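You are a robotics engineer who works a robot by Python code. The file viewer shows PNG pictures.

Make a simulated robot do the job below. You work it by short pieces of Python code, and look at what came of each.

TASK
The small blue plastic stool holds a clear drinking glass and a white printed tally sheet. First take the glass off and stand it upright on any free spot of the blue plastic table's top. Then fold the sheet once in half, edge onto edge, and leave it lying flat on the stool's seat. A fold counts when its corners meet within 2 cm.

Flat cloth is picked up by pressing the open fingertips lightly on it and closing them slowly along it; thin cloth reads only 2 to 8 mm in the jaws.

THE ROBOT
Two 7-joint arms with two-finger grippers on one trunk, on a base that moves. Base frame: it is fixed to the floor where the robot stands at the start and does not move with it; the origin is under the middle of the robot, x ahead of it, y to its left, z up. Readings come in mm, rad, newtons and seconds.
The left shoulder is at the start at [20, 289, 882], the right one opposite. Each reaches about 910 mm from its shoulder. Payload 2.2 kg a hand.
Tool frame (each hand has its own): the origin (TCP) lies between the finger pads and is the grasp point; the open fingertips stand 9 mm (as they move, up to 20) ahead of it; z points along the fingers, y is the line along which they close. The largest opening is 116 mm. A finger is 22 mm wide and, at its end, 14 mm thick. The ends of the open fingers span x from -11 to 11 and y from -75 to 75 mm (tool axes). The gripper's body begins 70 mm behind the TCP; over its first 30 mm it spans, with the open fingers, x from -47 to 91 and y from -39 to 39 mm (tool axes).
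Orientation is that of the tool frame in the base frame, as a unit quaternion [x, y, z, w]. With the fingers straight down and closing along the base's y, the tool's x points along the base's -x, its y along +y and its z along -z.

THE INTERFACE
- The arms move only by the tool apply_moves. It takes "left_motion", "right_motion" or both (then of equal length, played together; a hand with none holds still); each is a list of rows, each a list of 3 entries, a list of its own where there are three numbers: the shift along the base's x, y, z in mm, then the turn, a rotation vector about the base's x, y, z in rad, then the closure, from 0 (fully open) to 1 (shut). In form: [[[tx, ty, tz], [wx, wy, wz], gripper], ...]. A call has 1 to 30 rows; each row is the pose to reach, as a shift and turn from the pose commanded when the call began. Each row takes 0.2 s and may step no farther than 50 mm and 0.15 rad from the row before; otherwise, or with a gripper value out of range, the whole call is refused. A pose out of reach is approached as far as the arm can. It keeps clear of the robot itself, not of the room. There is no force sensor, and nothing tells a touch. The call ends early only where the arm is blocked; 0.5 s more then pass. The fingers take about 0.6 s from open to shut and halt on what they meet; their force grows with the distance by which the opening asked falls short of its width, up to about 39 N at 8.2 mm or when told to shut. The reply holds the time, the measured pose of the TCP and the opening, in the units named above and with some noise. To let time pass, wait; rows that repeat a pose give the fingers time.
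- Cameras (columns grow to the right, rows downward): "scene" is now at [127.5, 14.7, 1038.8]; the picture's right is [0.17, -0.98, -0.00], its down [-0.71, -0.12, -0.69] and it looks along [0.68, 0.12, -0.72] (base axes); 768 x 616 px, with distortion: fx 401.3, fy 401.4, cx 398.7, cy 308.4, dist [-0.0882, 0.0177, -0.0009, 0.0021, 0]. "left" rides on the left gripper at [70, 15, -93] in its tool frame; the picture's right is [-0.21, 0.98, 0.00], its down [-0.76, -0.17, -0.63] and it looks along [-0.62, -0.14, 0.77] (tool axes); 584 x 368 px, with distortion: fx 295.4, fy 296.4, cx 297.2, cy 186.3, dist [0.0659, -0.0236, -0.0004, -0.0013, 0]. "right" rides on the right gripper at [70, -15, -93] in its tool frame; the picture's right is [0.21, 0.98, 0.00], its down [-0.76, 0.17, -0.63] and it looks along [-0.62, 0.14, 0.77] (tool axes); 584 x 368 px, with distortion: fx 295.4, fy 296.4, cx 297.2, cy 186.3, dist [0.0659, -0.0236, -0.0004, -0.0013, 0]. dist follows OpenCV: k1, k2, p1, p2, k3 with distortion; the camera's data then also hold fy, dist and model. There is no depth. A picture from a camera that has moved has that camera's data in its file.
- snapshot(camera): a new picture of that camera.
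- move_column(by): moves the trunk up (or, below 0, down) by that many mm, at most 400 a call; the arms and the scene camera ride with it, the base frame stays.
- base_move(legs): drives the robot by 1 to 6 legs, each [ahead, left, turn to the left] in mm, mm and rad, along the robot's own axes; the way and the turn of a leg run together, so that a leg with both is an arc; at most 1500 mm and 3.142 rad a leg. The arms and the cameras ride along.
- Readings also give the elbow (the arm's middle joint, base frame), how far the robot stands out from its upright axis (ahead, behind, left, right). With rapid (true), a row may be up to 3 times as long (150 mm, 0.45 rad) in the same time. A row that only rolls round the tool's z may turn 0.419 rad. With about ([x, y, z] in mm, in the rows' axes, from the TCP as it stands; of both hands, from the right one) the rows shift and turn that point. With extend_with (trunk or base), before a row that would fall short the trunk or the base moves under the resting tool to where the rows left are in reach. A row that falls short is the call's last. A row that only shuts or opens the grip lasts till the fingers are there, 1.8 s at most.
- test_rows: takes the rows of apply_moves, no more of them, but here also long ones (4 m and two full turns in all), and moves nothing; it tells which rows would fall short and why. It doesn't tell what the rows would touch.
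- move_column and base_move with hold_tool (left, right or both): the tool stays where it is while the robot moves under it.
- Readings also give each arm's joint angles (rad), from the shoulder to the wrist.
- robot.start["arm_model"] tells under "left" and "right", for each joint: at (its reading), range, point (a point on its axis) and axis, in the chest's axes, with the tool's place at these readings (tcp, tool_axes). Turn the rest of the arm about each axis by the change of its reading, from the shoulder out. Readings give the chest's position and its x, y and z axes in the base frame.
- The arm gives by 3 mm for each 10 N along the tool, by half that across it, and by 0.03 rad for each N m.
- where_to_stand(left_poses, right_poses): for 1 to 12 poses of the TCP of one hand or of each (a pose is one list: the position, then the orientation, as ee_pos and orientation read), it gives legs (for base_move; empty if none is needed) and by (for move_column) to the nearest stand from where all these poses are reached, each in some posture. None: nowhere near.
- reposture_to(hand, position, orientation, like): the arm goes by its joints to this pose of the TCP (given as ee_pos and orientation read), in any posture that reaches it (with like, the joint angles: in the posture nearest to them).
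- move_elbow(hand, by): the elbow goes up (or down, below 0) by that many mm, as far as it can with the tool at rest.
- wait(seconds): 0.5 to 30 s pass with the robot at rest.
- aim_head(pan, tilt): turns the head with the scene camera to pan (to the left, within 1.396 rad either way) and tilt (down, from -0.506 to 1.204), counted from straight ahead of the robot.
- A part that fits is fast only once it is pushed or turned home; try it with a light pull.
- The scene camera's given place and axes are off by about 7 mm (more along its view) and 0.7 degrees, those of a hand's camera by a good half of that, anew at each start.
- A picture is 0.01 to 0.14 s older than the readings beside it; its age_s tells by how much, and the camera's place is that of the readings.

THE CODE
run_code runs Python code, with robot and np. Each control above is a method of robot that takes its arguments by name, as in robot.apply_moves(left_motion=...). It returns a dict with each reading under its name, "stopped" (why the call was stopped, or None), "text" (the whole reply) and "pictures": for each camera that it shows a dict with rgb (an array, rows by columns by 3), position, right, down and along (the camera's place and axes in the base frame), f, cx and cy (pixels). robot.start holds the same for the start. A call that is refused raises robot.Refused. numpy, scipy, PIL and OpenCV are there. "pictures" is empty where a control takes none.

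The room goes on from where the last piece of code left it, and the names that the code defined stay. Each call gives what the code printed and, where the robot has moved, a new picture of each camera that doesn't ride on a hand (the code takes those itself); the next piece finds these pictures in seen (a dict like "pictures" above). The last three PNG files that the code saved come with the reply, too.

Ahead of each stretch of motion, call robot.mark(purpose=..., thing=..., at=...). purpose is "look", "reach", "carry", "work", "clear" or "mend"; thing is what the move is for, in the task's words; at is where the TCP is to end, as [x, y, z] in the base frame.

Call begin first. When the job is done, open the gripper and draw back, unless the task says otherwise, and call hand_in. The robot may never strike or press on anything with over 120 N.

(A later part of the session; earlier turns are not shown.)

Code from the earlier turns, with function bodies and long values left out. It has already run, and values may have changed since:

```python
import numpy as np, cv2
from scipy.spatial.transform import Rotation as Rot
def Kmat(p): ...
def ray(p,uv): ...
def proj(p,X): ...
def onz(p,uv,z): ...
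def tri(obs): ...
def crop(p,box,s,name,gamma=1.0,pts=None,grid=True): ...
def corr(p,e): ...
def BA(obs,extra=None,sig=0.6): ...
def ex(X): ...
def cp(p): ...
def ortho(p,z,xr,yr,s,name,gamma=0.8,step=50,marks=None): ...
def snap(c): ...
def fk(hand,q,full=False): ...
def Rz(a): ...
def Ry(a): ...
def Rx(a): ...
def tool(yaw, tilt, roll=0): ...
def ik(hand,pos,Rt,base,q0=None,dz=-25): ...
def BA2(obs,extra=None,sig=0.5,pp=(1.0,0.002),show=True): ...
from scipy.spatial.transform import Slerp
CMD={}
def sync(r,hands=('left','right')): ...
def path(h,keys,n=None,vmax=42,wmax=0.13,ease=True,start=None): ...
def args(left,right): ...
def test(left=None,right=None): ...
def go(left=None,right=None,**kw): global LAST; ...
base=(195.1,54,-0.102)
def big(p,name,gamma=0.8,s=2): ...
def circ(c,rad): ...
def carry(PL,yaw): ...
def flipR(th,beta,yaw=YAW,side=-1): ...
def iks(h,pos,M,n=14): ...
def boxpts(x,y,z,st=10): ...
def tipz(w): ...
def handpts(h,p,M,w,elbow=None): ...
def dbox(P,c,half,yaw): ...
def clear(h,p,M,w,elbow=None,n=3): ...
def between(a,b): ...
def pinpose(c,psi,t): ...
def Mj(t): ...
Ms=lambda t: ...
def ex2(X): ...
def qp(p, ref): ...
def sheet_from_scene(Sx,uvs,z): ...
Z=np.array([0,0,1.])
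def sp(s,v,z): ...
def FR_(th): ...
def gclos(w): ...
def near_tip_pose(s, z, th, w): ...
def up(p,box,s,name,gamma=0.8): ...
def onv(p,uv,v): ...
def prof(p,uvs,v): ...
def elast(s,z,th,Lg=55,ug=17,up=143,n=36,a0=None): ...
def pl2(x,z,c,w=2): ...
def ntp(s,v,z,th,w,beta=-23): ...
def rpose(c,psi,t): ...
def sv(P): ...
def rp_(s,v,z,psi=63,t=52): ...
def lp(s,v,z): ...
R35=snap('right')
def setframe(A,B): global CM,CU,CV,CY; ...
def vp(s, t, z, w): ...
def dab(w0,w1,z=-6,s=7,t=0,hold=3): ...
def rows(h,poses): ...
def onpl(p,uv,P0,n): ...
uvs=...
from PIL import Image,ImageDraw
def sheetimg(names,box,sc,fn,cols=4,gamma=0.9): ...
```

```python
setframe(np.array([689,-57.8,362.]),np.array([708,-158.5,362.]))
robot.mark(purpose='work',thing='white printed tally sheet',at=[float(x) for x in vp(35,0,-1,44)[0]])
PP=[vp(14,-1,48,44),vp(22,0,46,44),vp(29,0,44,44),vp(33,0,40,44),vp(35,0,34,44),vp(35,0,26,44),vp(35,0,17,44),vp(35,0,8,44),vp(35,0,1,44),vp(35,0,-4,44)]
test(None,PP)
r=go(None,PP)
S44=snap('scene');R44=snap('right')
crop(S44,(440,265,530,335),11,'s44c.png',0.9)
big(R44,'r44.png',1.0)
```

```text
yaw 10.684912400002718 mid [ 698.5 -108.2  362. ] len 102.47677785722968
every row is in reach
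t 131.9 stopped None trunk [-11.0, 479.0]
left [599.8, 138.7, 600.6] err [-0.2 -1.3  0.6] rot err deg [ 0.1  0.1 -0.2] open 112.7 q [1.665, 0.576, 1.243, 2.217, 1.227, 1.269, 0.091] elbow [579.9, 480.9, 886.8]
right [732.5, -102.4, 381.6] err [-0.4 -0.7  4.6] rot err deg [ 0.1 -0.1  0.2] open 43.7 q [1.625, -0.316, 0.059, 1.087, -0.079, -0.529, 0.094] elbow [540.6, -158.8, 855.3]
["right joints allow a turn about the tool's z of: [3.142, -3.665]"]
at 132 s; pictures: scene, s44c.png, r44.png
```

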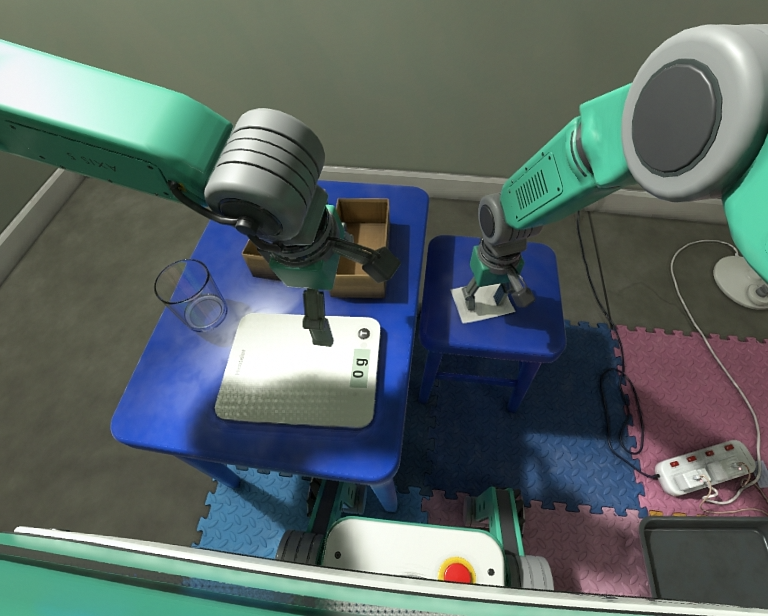

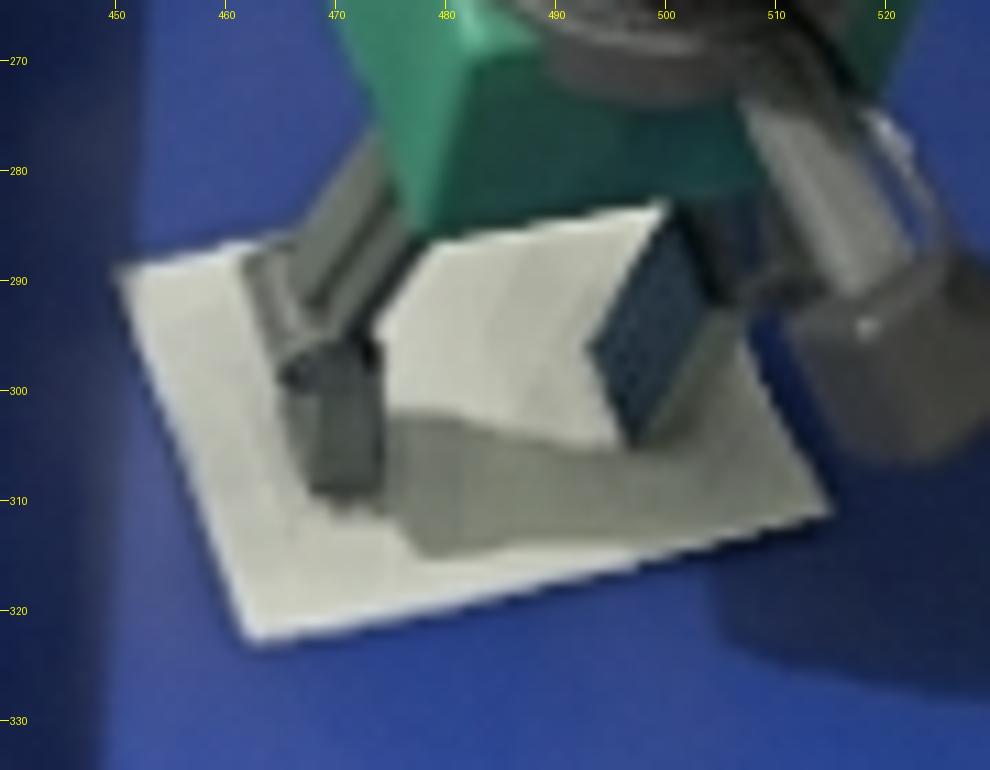

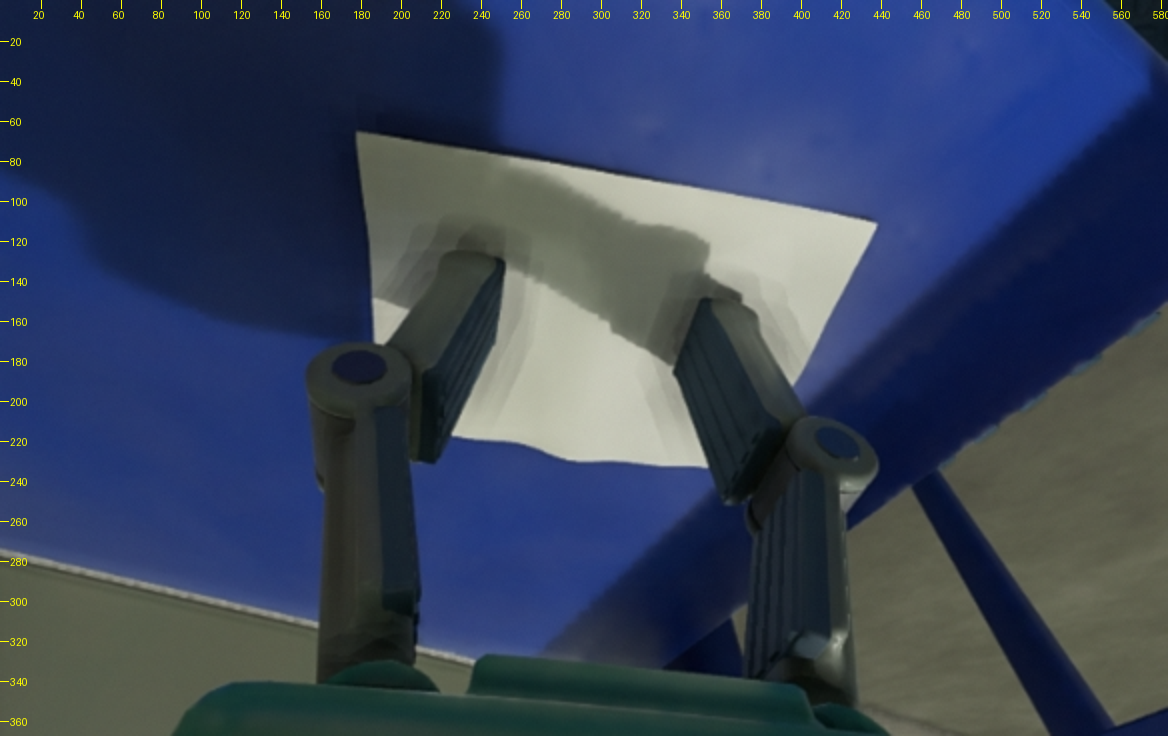

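```python
def cs(P): P=np.array(P);return np.array([(P-CM)@CU,(P-CM)@CV,P[2]-362])
for uv in [(177,65),(438,111),(300,87)]: print(uv,[cs(onz(cp(R44),uv,z)) for z in (362,365,368)])
for uv in [(235,124.5),(362,148.5)]: print('tip',uv,cs(onz(cp(R44),uv,362)))
print(cs(tri([(cp(R44),(177,65)),(cp(S44),(515,311.3))])[0]),cs(tri([(cp(R44),(438,111)),(cp(S44),(462,323))])[0]))
r=go(None,[vp(32.5,0,-3.5,44),vp(30,0,-3.5,44),vp(27.5,0,-3.5,44)])
S45=snap('scene');R45=snap('right')
for uv in [(177,65),(438,111),(300,87)]: pass
crop(S45,(440,265,530,335),11,'s45c.png',0.9)
big(R45,'r45.png',1.0)
```

```text
(177, 65) [array([  5.7, -53.2,   0. ]), array([  4.5, -52.3,   3. ]), array([  3.4, -51.4,   6. ])]
(438, 111) [array([ 1.1, 51.1,  0. ]), array([ 0. , 49.3,  3. ]), array([-1. , 47.5,  6. ])]
(300, 87) [array([ 3.3, -6.9,  0. ]), array([ 2.2, -7.2,  3. ]), array([ 1.2, -7.5,  6. ])]
tip (235, 124.5) [ 25.1 -30.4   0. ]
tip (362, 148.5) [24.6 27.   0. ]
[  4.2 -53.4   2.1] [-0.1 50.3  0.6]
t 133.0 stopped None trunk [-11.0, 479.0]
left [600.1, 138.7, 600.2] err [ 0.1 -1.3  0.2] rot err deg [ 0.1  0.1 -0.2] open 112.7 q [1.665, 0.576, 1.243, 2.217, 1.227, 1.269, 0.089] elbow [578.4, 477.9, 886.0]
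right [728.7, -102.4, 382.1] err [3.2 0.7 4.6] rot err deg [ 0.2 -0.6 -0. ] open 43.4 q [1.637, -0.316, 0.061, 1.119, -0.079, -0.501, 0.098] elbow [537.5, -154.2, 857.1]
["right joints allow a turn about the tool's z of: [3.142, -3.665]"]
at 133 s; pictures: scene, s45c.png, r45.png
```

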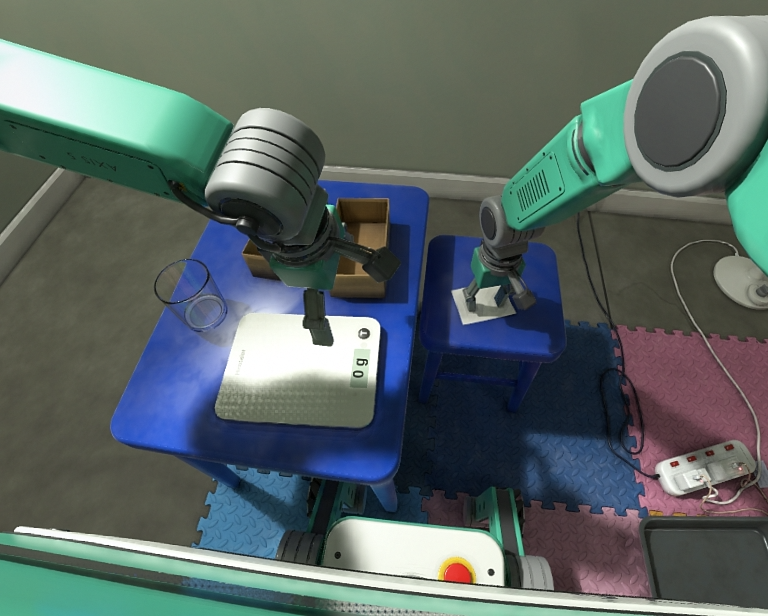

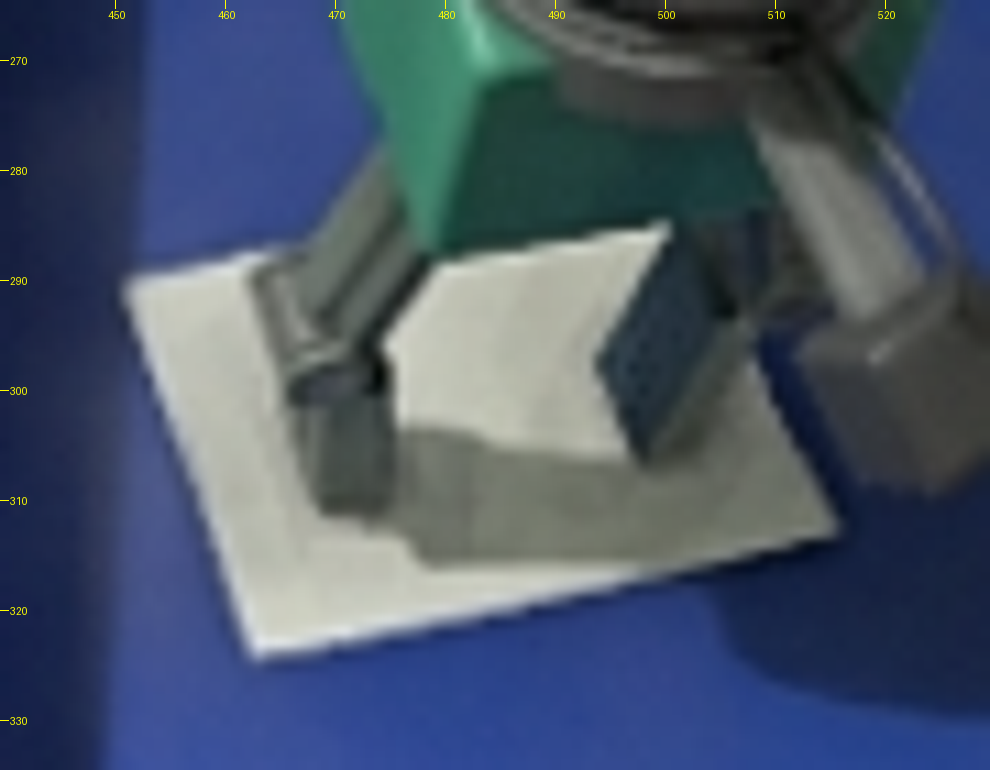

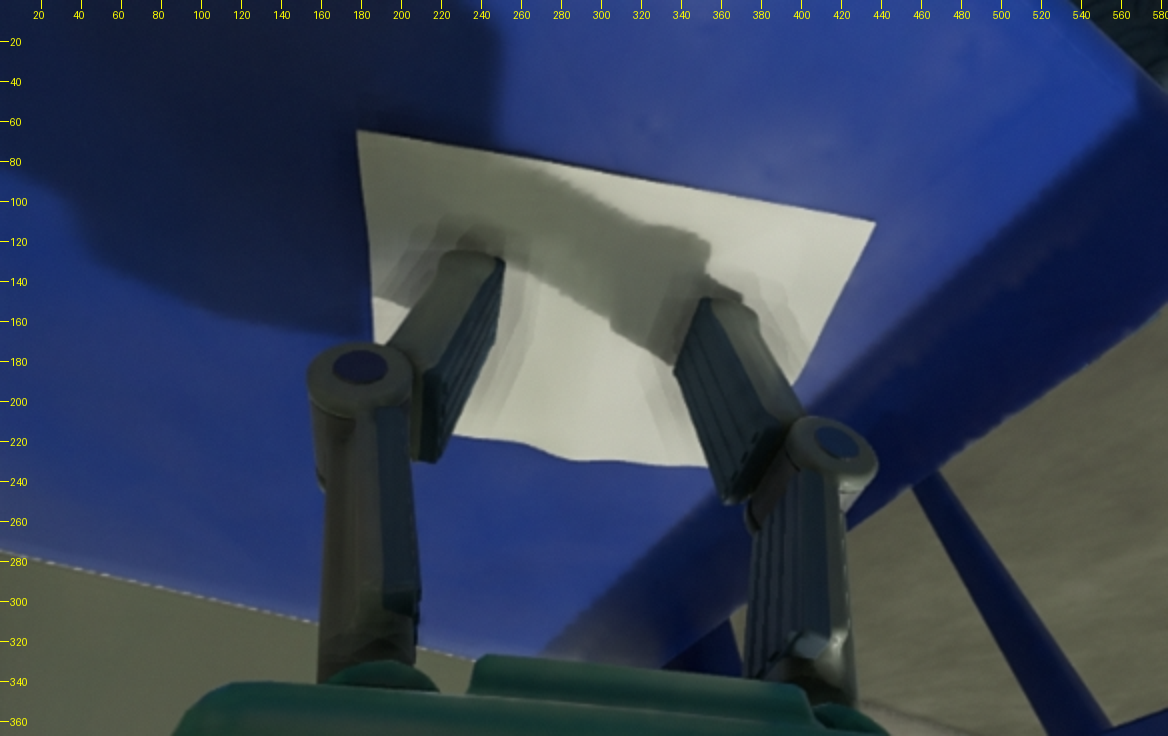

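```python
from scipy.linalg import cho_factor,cho_solve
class Sh:
    def __init__(s,ks=3.0,thy=40,Lg=110,ni=13,nj=9,h=13.):
        s.ni,s.nj,s.h,s.ks,s.thy=ni,nj,h,ks,np.radians(thy);s.g=h*h/Lg**3
        ix=lambda i,j:i*nj+j;s.ix=ix;T=[]
        for i in range(ni-1):
            for j in range(nj-1): T+=[(ix(i,j),ix(i+1,j),ix(i+1,j+1)),(ix(i,j),ix(i+1,j+1),ix(i,j+1))]
        s.T=np.array(T);ed={}
        for t in T:
            for k in range(3): ed.setdefault(tuple(sorted((t[k],t[(k+1)%3]))),[]).append((t[k],t[(k+1)%3],t[(k+2)%3]))
        s.E=np.array(list(ed));s.H=np.array([(v[0][0],v[0][1],v[0][2],v[1][2]) for v in ed.values() if len(v)==2])
        I,J=np.divmod(np.arange(ni*nj),nj);s.I,s.J=I,J;X0=np.c_[I*h,J*h,0*I]
        s.L0=np.linalg.norm(X0[s.E[:,0]]-X0[s.E[:,1]],axis=1);s.w=np.sum((X0[s.H[:,0]]-X0[s.H[:,1]])**2,1)/h/h
        s.m=np.where((I==0)|(I==ni-1),.5,1)*np.where((J==0)|(J==nj-1),.5,1)
        c=s.c=ni//2;d=np.abs(I-c)*h;a=np.where(I<c,np.radians(30),0)
        s.X=np.c_[d*np.cos(a),J*h-h*(nj-1)/2,d*np.sin(a)];s.prev=np.zeros(len(s.H));th=s.ang(s.X)[0];s.prev=th
        s.sg=np.sign(th[s.row(c)].mean());s.t0=np.zeros(len(s.H));s.t0[s.row(c)]=s.sg*(np.pi-s.thy)
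        s.top=np.where(I<c)[0];s.low=(2*c-I[s.top])*nj+J[s.top]
    def row(s,i): return (s.I[s.H[:,0]]==i)&(s.I[s.H[:,1]]==i)
    def col(s,j): return (s.J[s.H[:,0]]==j)&(s.J[s.H[:,1]]==j)
    def ang(s,X):
        a,b,c,d=[X[s.H[:,k]] for k in range(4)];e=b-a;le=np.linalg.norm(e,axis=1)
        n1=np.cross(e,c-a);n2=np.cross(d-a,e);q1=np.sum(n1*n1,1);q2=np.sum(n2*n2,1)
        th=np.arctan2(np.sum(np.cross(n1,n2)*e,1)/le,np.sum(n1*n2,1));th=s.prev+(th-s.prev+np.pi)%(2*np.pi)-np.pi
        gc=-n1*(le/q1)[:,None];gd=-n2*(le/q2)[:,None];tc=(np.sum((c-a)*e,1)/le**2)[:,None];td=(np.sum((d-a)*e,1)/le**2)[:,None]
        return th,np.stack([-(1-tc)*gc-(1-td)*gd,-tc*gc-td*gd,gc,gd],1)
    def ev(s,X,pins,caps,N,hess=True):
        n=X.size;G=np.zeros(n);K=np.zeros((n,n)) if hess else None;En=s.g*np.sum(s.m*X[:,2]);G[2::3]+=s.g*s.m
        def add(idx,gr,f,k):
            I=(idx[:,:,None]*3+np.arange(3)).reshape(len(idx),idx.shape[1]*3);g=gr.reshape(I.shape);np.add.at(G,I,g*f[:,None])
            if hess: np.add.at(K,(I[:,:,None],I[:,None,:]),k[:,None,None]*g[:,:,None]*g[:,None,:])
        d=X[s.E[:,1]]-X[s.E[:,0]];l=np.linalg.norm(d,axis=1);u=d/l[:,None];r=l-s.L0;En+=.5*s.ks*r@r;add(s.E,np.stack([-u,u],1),s.ks*r,np.full(len(r),s.ks))
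        th,gr=s.ang(X);e=th-s.t0;ec=np.clip(e,-s.thy,s.thy);En+=np.sum(s.w*(ec*e-ec*ec/2));add(s.H,gr,s.w*ec,s.w*np.where(abs(e)>s.thy,.3,1))
        kc=2.;z=np.minimum(X[:,2],0);En+=.5*kc*z@z;G[2::3]+=kc*z;dg=np.zeros(n);dg[2::3]+=kc*(X[:,2]<0)
        gp=np.sum((X[s.top]-X[s.low])*N,1)-0.7;m=gp<0;En+=.5*kc*gp[m]@gp[m];add(np.c_[s.top,s.low][m],np.stack([N,-N],1)[m],kc*gp[m],np.full(m.sum(),kc))
        for (i,ax),v in pins.items(): r=X[i,ax]-v;En+=.5*5*r*r;G[3*i+ax]+=5*r;dg[3*i+ax]+=5
        for i,v in caps.items():
            r=max(X[i,2]-v,0);En+=.5*kc*r*r;G[3*i+2]+=kc*r;dg[3*i+2]+=kc*(r>0)
        if hess: K[np.arange(n),np.arange(n)]+=dg
        return En,G,K
    def solve(s,pins={},caps={},it=60):
        lam=1e-3
        for k in range(it):
            X=s.X;fn=np.cross(X[s.T[:,1]]-X[s.T[:,0]],X[s.T[:,2]]-X[s.T[:,0]]);fn[s.I[s.T].min(1)<s.c]=0;vn=np.zeros_like(X)
            for q in range(3): np.add.at(vn,s.T[:,q],fn)
            N=vn[s.low]/np.linalg.norm(vn[s.low],axis=1)[:,None]
            En,G,K=s.ev(X,pins,caps,N)
            for tr in range(12):
                dx=-cho_solve(cho_factor(K+lam*np.eye(len(G))),G).reshape(-1,3);mx=abs(dx).max();dx*=min(1,1.5/max(mx,1e-9))
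                if s.ev(X+dx,pins,caps,N,False)[0]<En: s.X=X+dx;lam=max(lam/3,1e-6);break
                lam*=4
            else: break
            s.prev=s.ang(s.X)[0]
            if mx<2e-3 and lam<1e-4: break
        e=s.prev-s.t0;s.t0+=e-np.clip(e,-s.thy,s.thy)
    def rep(s,t=''):
        g=[np.linalg.norm(s.X[s.ix(0,j)]-s.X[s.ix(s.ni-1,j)]) for j in (0,s.nj//2,s.nj-1)]
        print(t,'gaps',np.round(g,1),'maxz %.1f'%s.X[:,2].max(),'rest',[int(np.degrees(s.sg*s.t0[s.row(s.c+k)].mean())) for k in (-3,-2,-1,0,1,2)])
import copy,time
t=time.time();m0=Sh();m0.t0[m0.row(7)]=m0.sg*np.radians(15);m0.solve(it=200);m0.rep('free');print(time.time()-t)
```

```text
free gaps [30.6 30.3 29.9] maxz 30.3 rest [0, 0, 0, 140, 14, 0]
0.20049834251403809
at 133 s; pictures: none, as the robot has not moved
```

```python
def press(m,nodes,steps=6):
    z0={i:m.X[i,2] for i in nodes}
    for a in np.linspace(0,1,steps+1)[1:]: m.solve(caps={i:z0[i]*(1-a)+0.7*a for i in nodes},it=25)
def release(m,nodes):
    for zc in (2,5,10,20,40): m.solve(caps={i:zc for i in nodes},it=25)
    m.solve(it=150)
def hump(m,js,ks_,D,verbose=False):
    top=[m.ix(m.c-k,j) for k in ks_ for j in js];low=[m.ix(m.c+k,j) for k in ks_ for j in js]
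    press(m,top);X0=m.X.copy()
    for d in np.arange(0.5,D+.01,0.5):
        pins={(i,ax):X0[i,ax] for i in low for ax in (0,1,2)};pins.update({(i,ax):X0[i,ax]-(d if ax==0 else 0) for i in top for ax in (0,1,2)})
        m.solve(pins,it=20)
    if verbose: m.rep('  held')
    release(m,top);return m
t=time.time()
for ks in (3.,0.3):
  mb=copy.deepcopy(m0);mb.ks=ks;mb.solve()
  for js in ([2,6],[4],[3,4]):
    for kk in ((2,3),(3,4)):
        for D in (4,8,12):
            hump(copy.deepcopy(mb),js,kk,D).rep(f'ks{ks} js{js} k{kk} D{D}')
  print(time.time()-t)
```

```text
ks3.0 js[2, 6] k(2, 3) D4 gaps [15.9 15.8 15.5] maxz 15.9 rest [0, 0, 12, 140, 14, 0]
ks3.0 js[2, 6] k(2, 3) D8 gaps [2.4 2.5 2.5] maxz 9.5 rest [0, 0, 44, 140, 14, 0]
ks3.0 js[2, 6] k(2, 3) D12 gaps [4.3 4.4 4.5] maxz 10.4 rest [0, -7, 68, 140, 14, 0]
ks3.0 js[2, 6] k(3, 4) D4 gaps [30.6 30.3 29.9] maxz 30.3 rest [0, 0, 0, 140, 14, 0]
ks3.0 js[2, 6] k(3, 4) D8 gaps [5.7 4.7 4.3] maxz 8.8 rest [0, 0, 22, 140, 14, 0]
ks3.0 js[2, 6] k(3, 4) D12 gaps [2.2 2.6 3. ] maxz 9.4 rest [0, 0, 45, 140, 14, 0]
ks3.0 js[4] k(2, 3) D4 gaps [27.6 27.1 26.7] maxz 27.4 rest [0, 0, 2, 140, 14, 0]
ks3.0 js[4] k(2, 3) D8 gaps [1.6 1.7 2. ] maxz 9.1 rest [0, 0, 35, 140, 14, 0]
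ks3.0 js[4] k(2, 3) D12 gaps [3.6 4.1 4.5] maxz 10.1 rest [0, -1, 61, 140, 14, 0]
ks3.0 js[4] k(3, 4) D4 gaps [30.6 30.3 29.9] maxz 30.3 rest [0, 0, 0, 140, 14, 0]
ks3.0 js[4] k(3, 4) D8 gaps [18.9 17.2 16.4] maxz 18.9 rest [0, 0, 11, 140, 14, 0]
ks3.0 js[4] k(3, 4) D12 gaps [3.7 2.  2.6] maxz 9.6 rest [0, 0, 29, 140, 14, 0]
ks3.0 js[3, 4] k(2, 3) D4 gaps [22.5 22.4 22.1] maxz 22.4 rest [0, 0, 6, 140, 14, 0]
ks3.0 js[3, 4] k(2, 3) D8 gaps [2.3 2.1 1.9] maxz 9.5 rest [0, 0, 40, 140, 14, 0]
ks3.0 js[3, 4] k(2, 3) D12 gaps [4.3 4.3 4.1] maxz 10.5 rest [0, -2, 65, 140, 14, 0]
ks3.0 js[3, 4] k(3, 4) D4 gaps [30.6 30.3 29.9] maxz 30.3 rest [0, 0, 0, 140, 14, 0]
ks3.0 js[3, 4] k(3, 4) D8 gaps [14.4 13.  12.5] maxz 14.4 rest [0, 0, 15, 140, 14, 0]
ks3.0 js[3, 4] k(3, 4) D12 gaps [1.8 2.2 2.7] maxz 9.4 rest [0, 0, 39, 140, 14, 0]
52.37337803840637
ks0.3 js[2, 6] k(2, 3) D4 gaps [30.6 30.3 29.9] maxz 30.3 rest [0, 0, 0, 140, 14, 0]
ks0.3 js[2, 6] k(2, 3) D8 gaps [1.5 1.3 1. ] maxz 8.6 rest [0, 0, 25, 140, 14, 0]
ks0.3 js[2, 6] k(2, 3) D12 gaps [3.2 3.4 3.5] maxz 10.1 rest [0, 0, 54, 140, 14, 0]
ks0.3 js[2, 6] k(3, 4) D4 gaps [30.6 30.3 29.9] maxz 30.3 rest [0, 0, 0, 140, 14, 0]
ks0.3 js[2, 6] k(3, 4) D8 gaps [30.5 30.1 29.8] maxz 30.2 rest [0, 0, 0, 140, 14, 0]
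ks0.3 js[2, 6] k(3, 4) D12 gaps [2.2 1.4 1.5] maxz 8.9 rest [0, 0, 27, 140, 14, 0]
ks0.3 js[4] k(2, 3) D4 gaps [30.6 30.3 29.9] maxz 30.3 rest [0, 0, 0, 140, 14, 0]
ks0.3 js[4] k(2, 3) D8 gaps [27.7 27.2 26.8] maxz 27.5 rest [0, 0, 2, 140, 14, 0]
ks0.3 js[4] k(2, 3) D12 gaps [6.1 4.6 4.2] maxz 9.2 rest [0, 0, 22, 140, 14, 0]
ks0.3 js[4] k(3, 4) D4 gaps [30.6 30.3 29.9] maxz 30.3 rest [0, 0, 0, 140, 14, 0]
ks0.3 js[4] k(3, 4) D8 gaps [30.6 30.3 29.9] maxz 30.3 rest [0, 0, 0, 140, 14, 0]
ks0.3 js[4] k(3, 4) D12 gaps [28.8 28.3 27.9] maxz 28.6 rest [0, 0, 1, 140, 14, 0]
ks0.3 js[3, 4] k(2, 3) D4 gaps [30.6 30.3 29.9] maxz 30.3 rest [0, 0, 0, 140, 14, 0]
ks0.3 js[3, 4] k(2, 3) D8 gaps [18.3 18.3 18. ] maxz 18.4 rest [0, 0, 10, 140, 14, 0]
ks0.3 js[3, 4] k(2, 3) D12 gaps [2.5 2.2 1.7] maxz 9.9 rest [0, 0, 38, 140, 14, 0]
ks0.3 js[3, 4] k(3, 4) D4 gaps [30.6 30.3 29.9] maxz 30.3 rest [0, 0, 0, 140, 14, 0]
ks0.3 js[3, 4] k(3, 4) D8 gaps [30.6 30.3 29.9] maxz 30.3 rest [0, 0, 0, 140, 14, 0]
ks0.3 js[3, 4] k(3, 4) D12 gaps [21.8 21.3 20.8] maxz 21.8 rest [0, 0, 7, 140, 14, 0]
102.26455926895142
at 133 s; pictures: none, as the robot has not moved
```

```python
A=tri([(cp(R45),(437,110)),(cp(S45),(462.5,324.5))])[0];B=tri([(cp(R45),(178,64)),(cp(S45),(515.8,313))])[0];print(A,B)
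A=onz(cp(R45),(437,110),363.5);B=onz(cp(R45),(178,64),365);print(A,B);setframe(A,B)
def stopP(s,t,z,w=36,tilt=62):
    M=tool(CY,tilt,0);return (CM+s*CU+t*CV+z*Z-M@np.array([9.5,0,21.]),M,gclos(w))
def dragP(s,t,z,beta=-20,yaw=0,th=77,w=52):   # the left near finger's lowest corner
    M=flipR(th,beta,yaw);off=np.array([-9.5,w/2+6.5,18.5+2.2])
    return (CM+s*CU+t*CV+z*Z-M@off,M,gclos(w))
# check against the earlier contacts (pad-tip z of 7.2 at beta -23, 3.5 at beta -3)
for b in (-23,-3):
    M=flipR(77,b,0);print(b,(M@np.array([-9.5,6.5,2.2])))
np.set_printoptions(precision=2,suppress=True)
for b in (-15,-20,-25):
  for yw in (-8,0,8):
    e=dragP(31,3,-3,b,yw);print(b,yw,ik('left',e[0],e[1],base,[1.218,-0.136,1.21,0.951,1.229,0.99,-0.332],dz=-14))
e2=stopP(-4,3,-3);print(e2[0],ik('right',e2[0],e2[1],base,LAST['right_joint angles'],dz=-14))
for s_ in (31,14):
    e=dragP(s_,3,-3);print(between((e[0],e[1],52),(e2[0],e2[1],36)),clear('left',e[0],e[1],52),clear('right',e2[0],e2[1],36))
```

```text
[686.2 -59.1 362.2] [ 708.6 -159.7  364.7]
[686.9 -59.3 363.5] [ 709.4 -158.3  365. ]
yaw 12.804028449989968 mid [ 698.1 -108.8  362. ] len 101.49274578781525
-23 [-5.   7.9 -7.1]
-3 [-5.7  9.4 -4.1]
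-15 -8 (array([ 1.15, -0.18,  1.34,  0.74,  1.35,  0.83, -0.62]), np.float64(0.0019375848224430006), array([549.36, 212.96, 719.27]))
-15 0 (array([ 1.16, -0.17,  1.31,  0.77,  1.29,  0.83, -0.4 ]), np.float64(0.0009196086709383238), array([551.58, 215.22, 722.  ]))
-15 8 (array([ 1.17, -0.17,  1.29,  0.8 ,  1.23,  0.85, -0.2 ]), np.float64(0.0003396754698940589), array([552.63, 215.7 , 723.84]))
-20 -8 (array([ 1.14, -0.12,  1.37,  0.79,  1.38,  0.77, -0.67]), np.float64(0.001952568677960081), array([553.92, 232.73, 713.41]))
-20 0 (array([ 1.15, -0.11,  1.33,  0.85,  1.29,  0.75, -0.42]), np.float64(0.0007383755060241467), array([557.24, 236.83, 717.45]))
-20 8 (array([ 1.16, -0.1 ,  1.3 ,  0.89,  1.2 ,  0.77, -0.18]), np.float64(0.0005592754559884434), array([558.91, 238.63, 719.75]))
-25 -8 (array([ 1.11, -0.07,  1.42,  0.83,  1.42,  0.71, -0.74]), np.float64(0.0023025290528090932), array([555.19, 249.96, 705.28]))
-25 0 (array([ 1.14, -0.06,  1.36,  0.9 ,  1.31,  0.68, -0.46]), np.float64(0.0008852017540584817), array([559.75, 255.95, 711.05]))
-25 8 (array([ 1.15, -0.05,  1.33,  0.95,  1.17,  0.69, -0.18]), np.float64(0.0008690575994544064), array([561.83, 259.13, 713.65]))
[ 679.82 -109.89  377.25] (array([ 1.49, -0.35, -0.02,  1.68,  0.03,  1.27, -0.01]), np.float64(0.0031061653982316657), array([ 531.88, -146.3 ,  810.77]))
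[(13, 'fing', 'fing'), (53, 'cam', 'body'), (55, 'body', 'body')] [(-6, 'fing', 'seat'), (32, 'body', 'table'), (46, 'wrist', 'table')] [(-7, 'fing', 'seat'), (23, 'body', 'seat'), (25, 'cam', 'seat')]
[(4, 'fing', 'fing'), (39, 'body', 'body'), (39, 'cam', 'body')] [(-6, 'fing', 'seat'), (38, 'body', 'table'), (49, 'wrist', 'table')] [(-7, 'fing', 'seat'), (23, 'body', 'seat'), (25, 'cam', 'seat')]
at 133 s; pictures: none, as the robot has not moved
```

```python
np.set_printoptions(precision=1,suppress=True)
pr,Mr,gr=CMD['right'];tR=stopP(-12,3,10,50);sl=Slerp([0,1],Rot.from_matrix([Mr,tR[1]]))
def viaTip(c,M,g): return (c-M@np.array([9.5,0,21.]),M,g)
PR=path('right',[(pr+np.array([2,0,20]),Mr,gr),(pr+np.array([0,0,38]),sl(0.08).as_matrix(),gclos(50)),viaTip(CM+2*CU+2*CV+Z*32,sl(0.5).as_matrix(),gclos(50)),tR],n=14)
p0,M0,g0=CMD['left'];tL=dragP(31,3,42);sl=Slerp([0,1],Rot.from_matrix([M0,tL[1]]))
PL=path('left',[(np.array([650,70,592.]),sl(0.2).as_matrix(),0.15),(np.array([700,-5,555.]),sl(0.5).as_matrix(),0.35),(np.array([738,-65,495.]),sl(0.85).as_matrix(),gclos(52)),tL],n=14)
print(len(PL),len(PR));N=max(len(PL),len(PR));PL=[CMD['left']]*(N-len(PL))+PL;PR=PR+[PR[-1]]*(N-len(PR))
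test(PL,PR)
ql=np.array(LAST['left_joint angles']);qr=np.array(LAST['right_joint angles'])
for a,b in zip(PL,PR):
    ql,_,el=ik('left',a[0],a[1],base,ql,dz=-14);qr,_,er=ik('right',b[0],b[1],base,qr,dz=-14)
    print(a[0],b[0],clear('left',a[0],a[1],114*(1-a[2]),el,1),clear('right',b[0],b[1],50,er,2),between((a[0],a[1],114*(1-a[2]),el),(b[0],b[1],50,er))[:1],el,qr[1].round(2))
test(PL+[dragP(31,3,10),dragP(31,3,-3),dragP(14,3,-3)],PR+[stopP(-4,3,-3,50)]*3)
```

```text
14 14
every row is in reach
[610.3 125.9 599.6] [ 727.5 -103.1  395.8] [(80, 'fing', 'box1')] [(12, 'fing', 'seat'), (65, 'body', 'table')] [(135, 'cam', 'fore')] [581.  470.7 890.2] -0.31
[622.5 109.  598.1] [ 726.3 -103.1  413. ] [(76, 'fing', 'box1')] [(29, 'fing', 'seat'), (66, 'fing', 'table')] [(114, 'cam', 'fore')] [586.2 456.9 887.4] -0.32
[636.2  89.8 595.5] [ 723.5 -103.2  415.9] [(72, 'fing', 'box1')] [(31, 'fing', 'seat'), (67, 'fing', 'table')] [(89, 'cam', 'fore')] [591.4 441.1 883.4] -0.32
[650.7  68.9 591.8] [ 718.7 -103.7  416.3] [(66, 'fing', 'box1')] [(31, 'fing', 'seat'), (68, 'fing', 'table')] [(60, 'cam', 'wrist')] [596.1 423.7 878.1] -0.33
[665.9  46.7 584.8] [ 712.4 -104.6  416.6] [(63, 'fing', 'box1')] [(30, 'fing', 'seat'), (70, 'fing', 'table')] [(37, 'cam', 'wrist')] [600.  405.7 870. ] -0.35
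[681.2  23.7 573.3] [ 705.3 -105.7  416.8] [(59, 'fing', 'box1')] [(30, 'fing', 'seat'), (73, 'fing', 'table')] [(20, 'cam', 'wrist')] [603.  386.3 858.8] -0.37
[695.9   1.3 559.3] [ 698.8 -106.8  416.9] [(67, 'fing', 'table')] [(30, 'fing', 'seat'), (75, 'fing', 'table')] [(16, 'cam', 'wrist')] [604.4 366.6 845.9] -0.38
[709.6 -19.6 543.9] [ 693.5 -107.6  416.3] [(59, 'fing', 'table')] [(30, 'fing', 'seat'), (70, 'cam', 'seat')] [(31, 'cam', 'wrist')] [604.2 348.3 831.8] -0.38
[722.6 -39.2 525.4] [ 688.6 -108.5  413.8] [(59, 'fing', 'table')] [(27, 'fing', 'seat'), (63, 'cam', 'seat')] [(23, 'fing', 'body')] [602.2 330.1 815.8] -0.38
[733.4 -56.6 505.7] [ 684.2 -109.2  409.7] [(67, 'fing', 'table')] [(24, 'fing', 'seat'), (56, 'cam', 'seat')] [(32, 'fing', 'body')] [598.5 312.8 799.4] -0.38
[741.2 -71.3 486.3] [ 680.3 -110.   404.7] [(69, 'body', 'table')] [(19, 'fing', 'seat'), (49, 'cam', 'seat')] [(40, 'fing', 'body')] [593.6 296.4 784.1] -0.38
[747.2 -83.5 467. ] [ 676.9 -110.6  399.5] [(55, 'body', 'table')] [(15, 'fing', 'seat'), (44, 'cam', 'seat')] [(44, 'fing', 'fing')] [587.5 280.2 769.9] -0.38
[751.5 -93.4 449. ] [ 674.2 -111.2  394.5] [(49, 'body', 'table')] [(10, 'fing', 'seat'), (39, 'body', 'seat')] [(38, 'fing', 'fing')] [580.8 265.7 756.8] -0.38
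[ 754.2 -100.9  433.4] [ 672.  -111.7  390.2] [(39, 'fing', 'seat')] [(7, 'fing', 'seat'), (35, 'body', 'seat')] [(31, 'fing', 'fing')] [574.  253.6 745.7] -0.37
every row is in reach
at 133 s; pictures: scene
```

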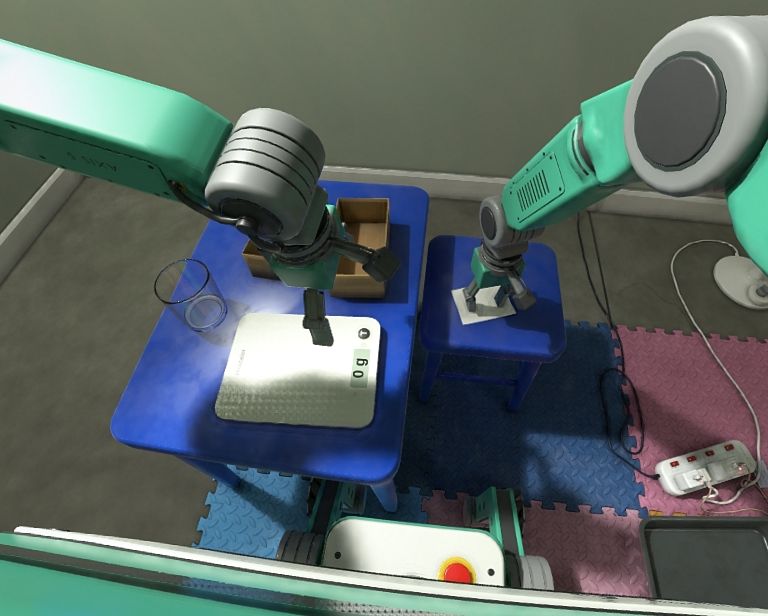

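```python
PL=[CMD['left']]*4+PL;PR=PR+[PR[-1]]*4
print(min(between((a[0],a[1],114*(1-a[2])),(b[0],b[1],50))[0] for a,b in zip(PL,PR)))
robot.mark(purpose='mend',thing='white printed tally sheet',at=[float(x) for x in dragP(31,3,0)[0]])
r=go(PL,PR)
S46=snap('scene');R46=snap('right');L46=snap('left')
big(L46,'l46.png',1.0);big(R46,'r46.png',1.0);crop(S46,(420,250,570,380),7,'s46c.png',0.9)
```

```text
(31, 'fing', 'fing')
t 137.6 stopped None trunk [-11.0, 479.0]
left [754.8, -102.6, 433.7] err [ 0.6 -1.7  0.3] rot err deg [ 0.6  0.1 -0.5] open 51.5 q [1.236, -0.07, 1.314, 0.969, 1.302, 0.799, -0.344] elbow [572.3, 246.7, 746.1]
right [670.0, -113.1, 387.4] err [-2.  -1.4 -2.8] rot err deg [ 0.2 -0.2  0. ] open 49.6 q [1.477, -0.182, 0.14, 1.71, -0.07, 1.306, -0.194] elbow [539.7, -203.9, 804.8]
["left joints allow a turn about the tool's z of: [2.618, -3.491]", "right joints allow a turn about the tool's z of: [5.585, -2.967]"]
at 138 s; pictures: scene, l46.png, r46.png, s46c.png
```

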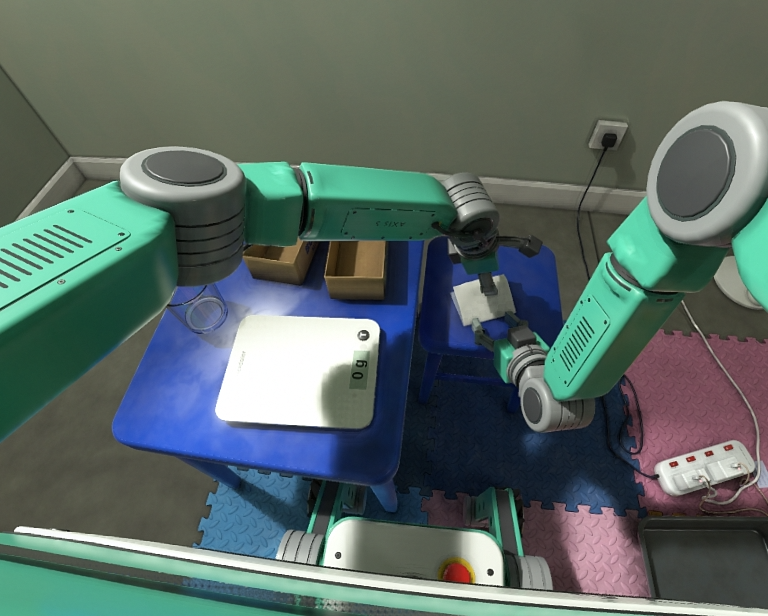

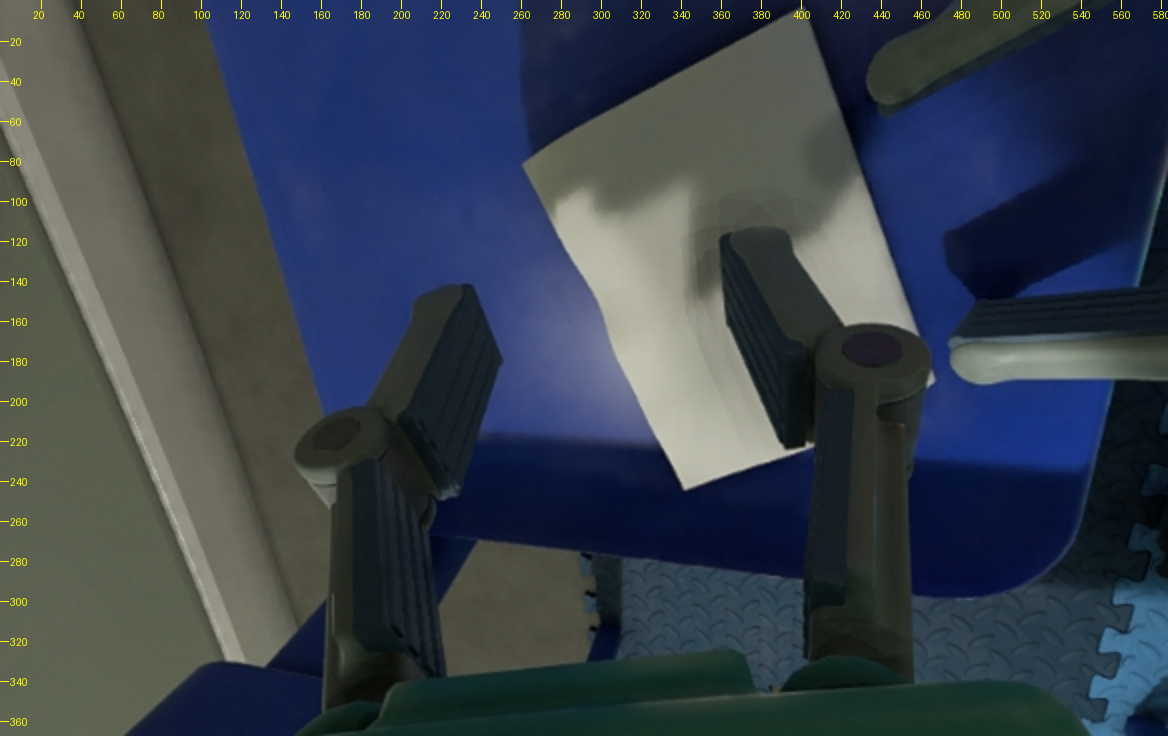

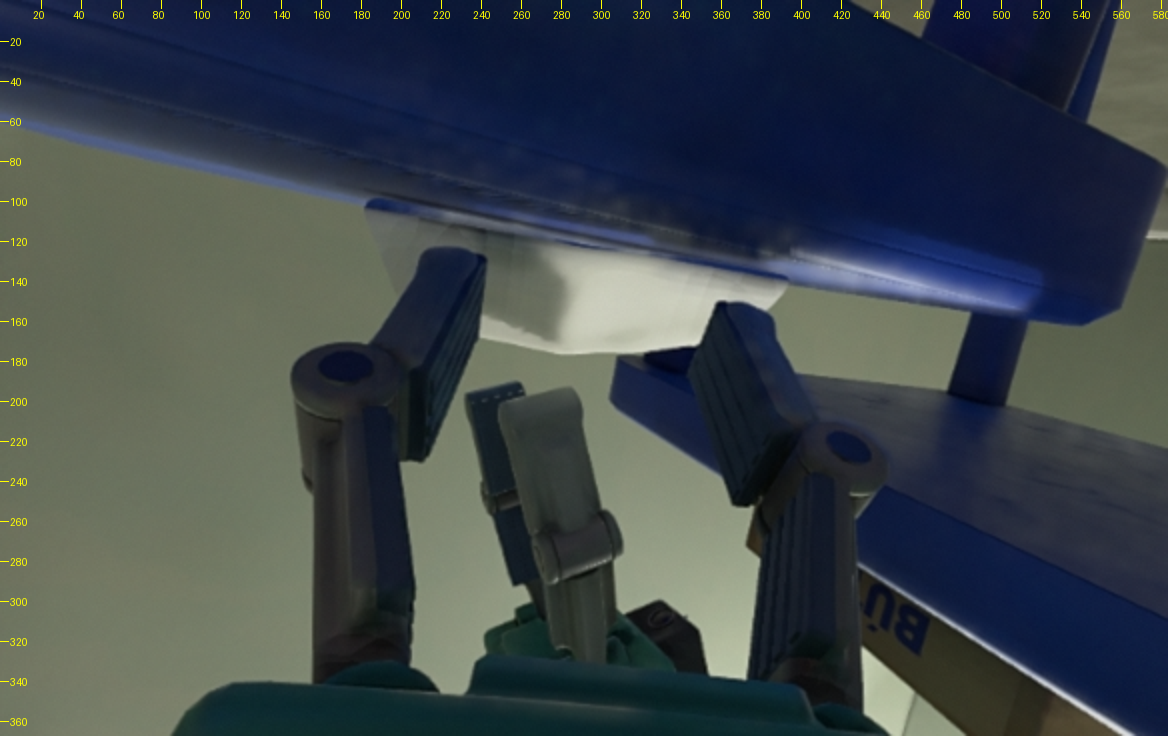

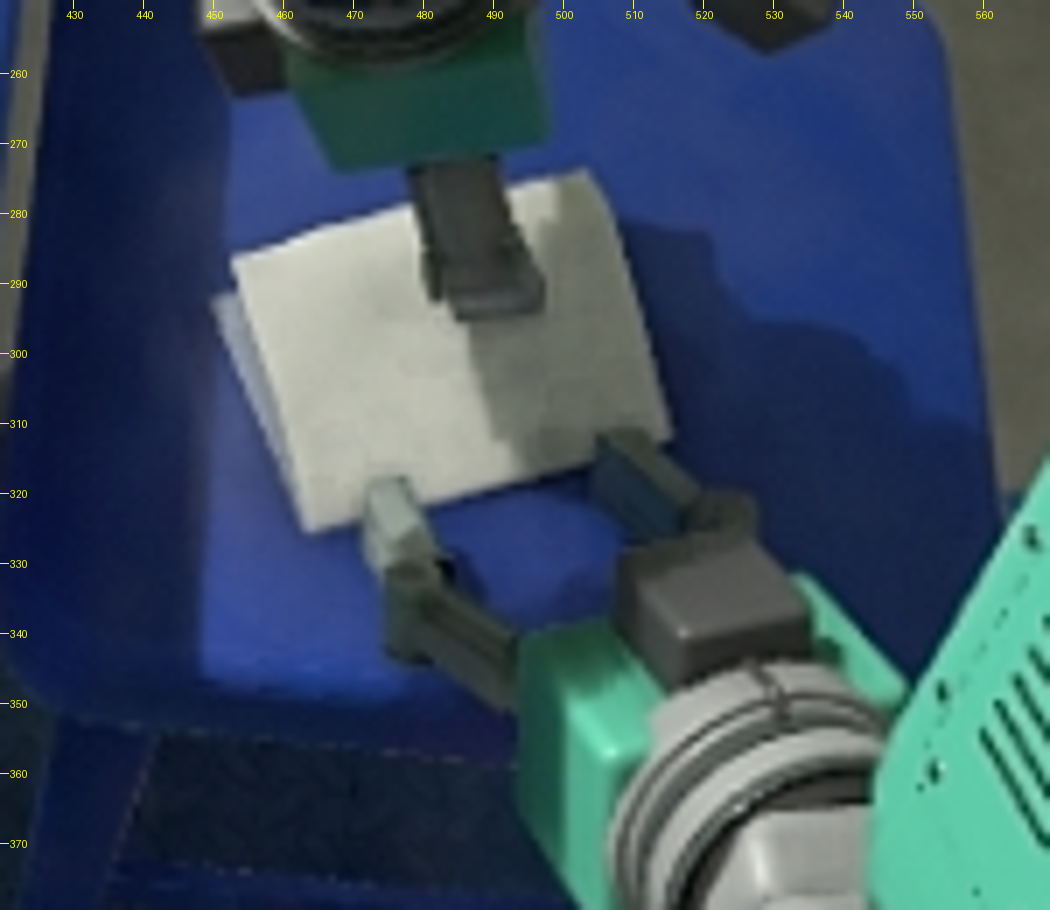

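```python
a=tri([(cp(R46),(394,139)),(cp(L46),(467,190)),(cp(S46),(463,325.7))]);b=tri([(cp(R46),(181,105)),(cp(L46),(401,2)),(cp(S46),(515.3,312.5))])
print(a,cs(a[0]));print(b,cs(b[0]))
print('top L',tri([(cp(L46),(341.5,244.5)),(cp(S46),(452.4,286.3))]));print('top R',tri([(cp(L46),(260.5,81.5)),(cp(S46),(503,274))]))
print('low L',onz(cp(S46),(449.6,292.3),362))
crop(R46,(170,85,410,185),5,'r46c.png',0.7)
print(cp(R46)['position'])
```

```text
(array([684.3, -61.2, 362.6]), [array([0.1, 1.7]), array([-1.4, -1.3]), array([-0.3,  0.3])]) [-2.9 49.5  0.6]
(array([ 711. , -161.9,  365.7]), [array([-2. , -0.2]), array([0.3, 1. ]), array([-0.2, -0. ])]) [  0.8 -54.7   3.7]
top L (array([754. , -44.1, 391.9]), [array([ 0.5, -0.4]), array([-0.1, -0.2])])
top R (array([ 779.3, -142.1,  395.8]), [array([ 0.5, -0.9]), array([-0.2, -0.2])])
low L [760.7 -42.3 362. ]
[ 558.3 -155.9  367.2]
at 138 s; pictures: r46c.png
```

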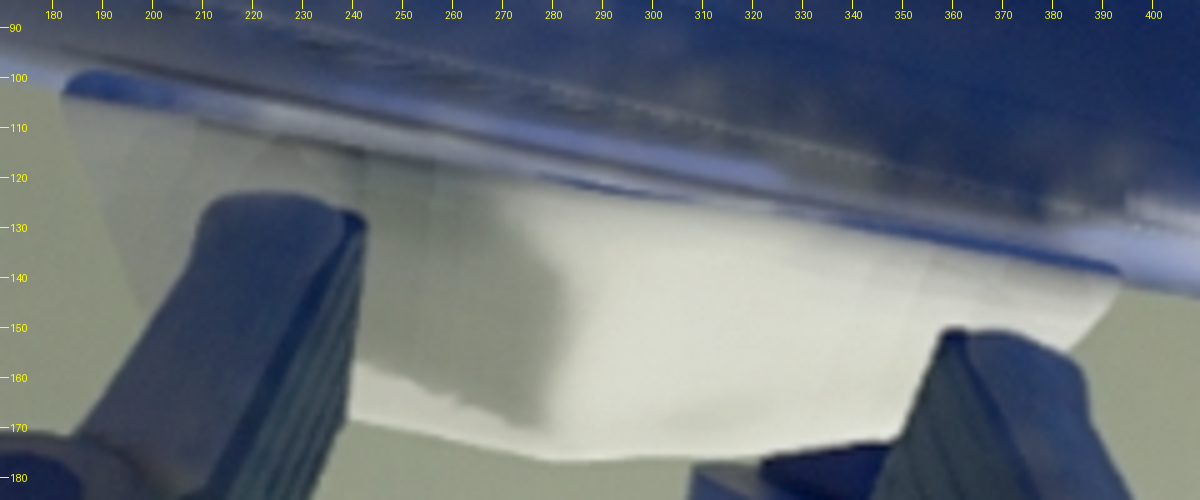

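```python
setframe(a[0],b[0])
PR=[stopP(-6,0,5,50),stopP(-2.5,0,1,50),stopP(-1.5,0,-1.5,50)]
PL=[dragP(31,1.5,36),dragP(31,1.5,26),dragP(31,1.5,16),dragP(31,1.5,8),dragP(31,1.5,2),dragP(31,1.5,-2)]
r=go(PL,PR)
S47=snap('scene');R47=snap('right');L47=snap('left')
big(L47,'l47.png',1.0);crop(R47,(150,85,430,215),4.3,'r47c.png',0.7);crop(S47,(440,265,530,335),11,'s47c.png',0.9)
```

```text
yaw 14.841180716433566 mid [ 697.7 -111.6  362. ] len 104.16727460664724
t 139.1 stopped None trunk [-11.0, 479.0]
left [753.3, -104.6, 390.8] err [-0.5 -0.6  1.4] rot err deg [ 0.6  0.1 -0.5] open 51.5 q [1.15, -0.138, 1.306, 0.799, 1.323, 0.74, -0.445] elbow [553.6, 223.0, 716.8]
right [681.1, -116.2, 379.4] err [-1.5 -0.6  0.7] rot err deg [ 0.1 -0.3 -0. ] open 49.8 q [1.457, -0.173, 0.115, 1.656, -0.12, 1.267, -0.178] elbow [535.5, -207.0, 798.1]
["left joints allow a turn about the tool's z of: [2.618, -3.665]", "right joints allow a turn about the tool's z of: [5.585, -2.967]"]
Traceback (most recent call last):
  File "code100", line 7, in <module>
    big(L47,'l47.png',1.0);crop(R47,(150,85,430,215),4.3,'r47c.png',0.7);crop(S47,(440,265,530,335),11,'s47c.png',0.9)
                           ~~~~^^^^^^^^^^^^^^^^^^^^^^^^^^^^^^^^^^^^^^^^^
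  File "code2", line 25, in crop
    im=Image.fromarray(a).crop(box).resize(((box[2]-box[0])*s,(box[3]-box[1])*s),Image.BICUBIC)
TypeError: 'float' object cannot be interpreted as an integer
at 139 s; pictures: scene, l47.png
```

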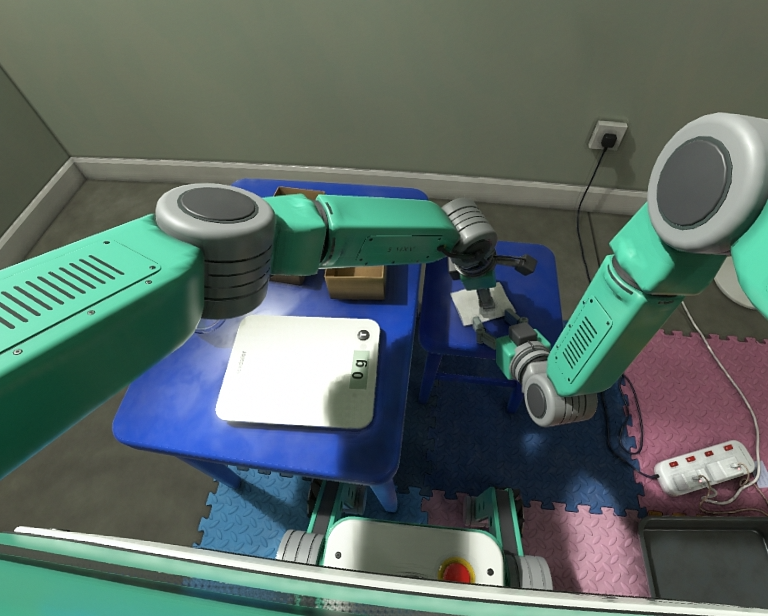

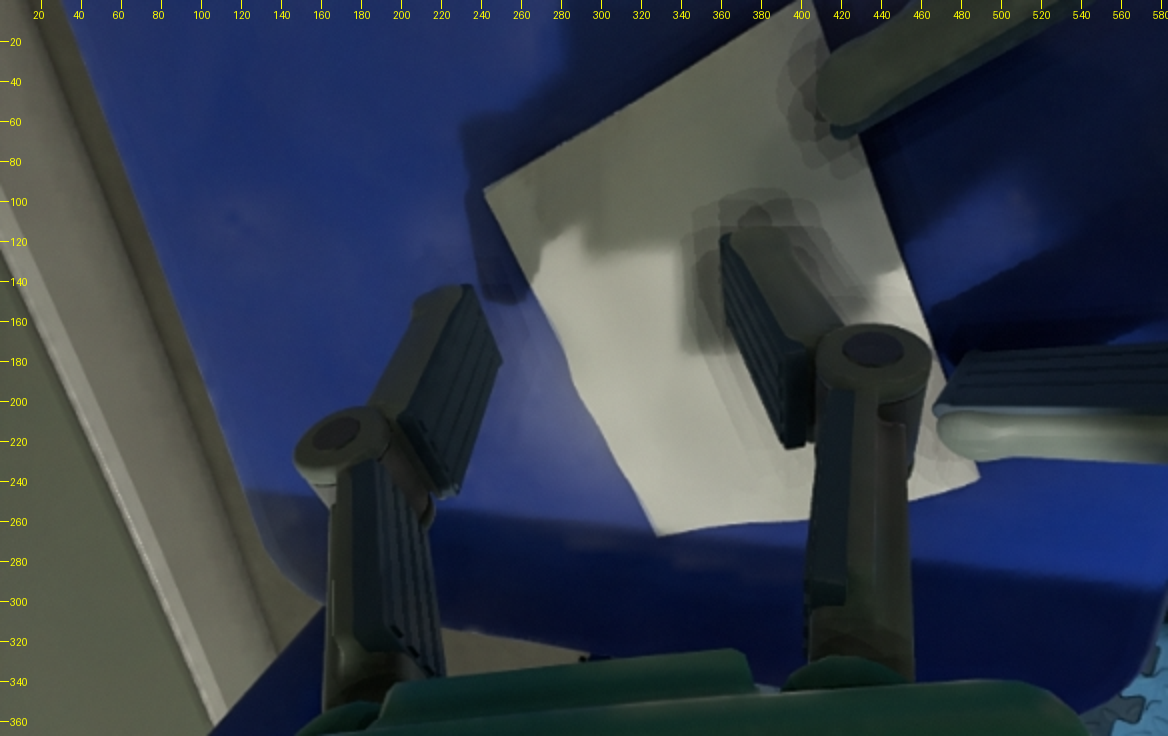

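```python
crop(R47,(150,85,430,215),4,'r47c.png',0.7);crop(S47,(440,265,530,335),11,'s47c.png',0.9)
print(cs(onz(cp(L47),(489,239),363)),cs(onz(cp(L47),(428,66),364)),cs(onz(cp(L47),(328,267),364)),cs(onz(cp(L47),(241,94),364)))
def contactL(r):
    M=Rot.from_quat(r['left_orientation']).as_matrix();return cs(np.array(r['left_ee_pos'])+M@np.array([-9.5,32.5,20.7]))
def contactR(r):
    M=Rot.from_quat(r['right_orientation']).as_matrix();return [cs(np.array(r['right_ee_pos'])+M@np.array([9.5,y,21])) for y in (-31,31)]
print(contactL(LAST),contactR(LAST))
```

```text
[-1.2 55.5  1. ] [ -1.3 -24.7   2. ] [76.4 50.8  2. ] [ 75.7 -50.5   2. ]
[30.4  1.6 -0.5] [array([ -3. , -31.2,  -0.8]), array([-3. , 30.8, -0.7])]
at 139 s; pictures: r47c.png, s47c.png
```

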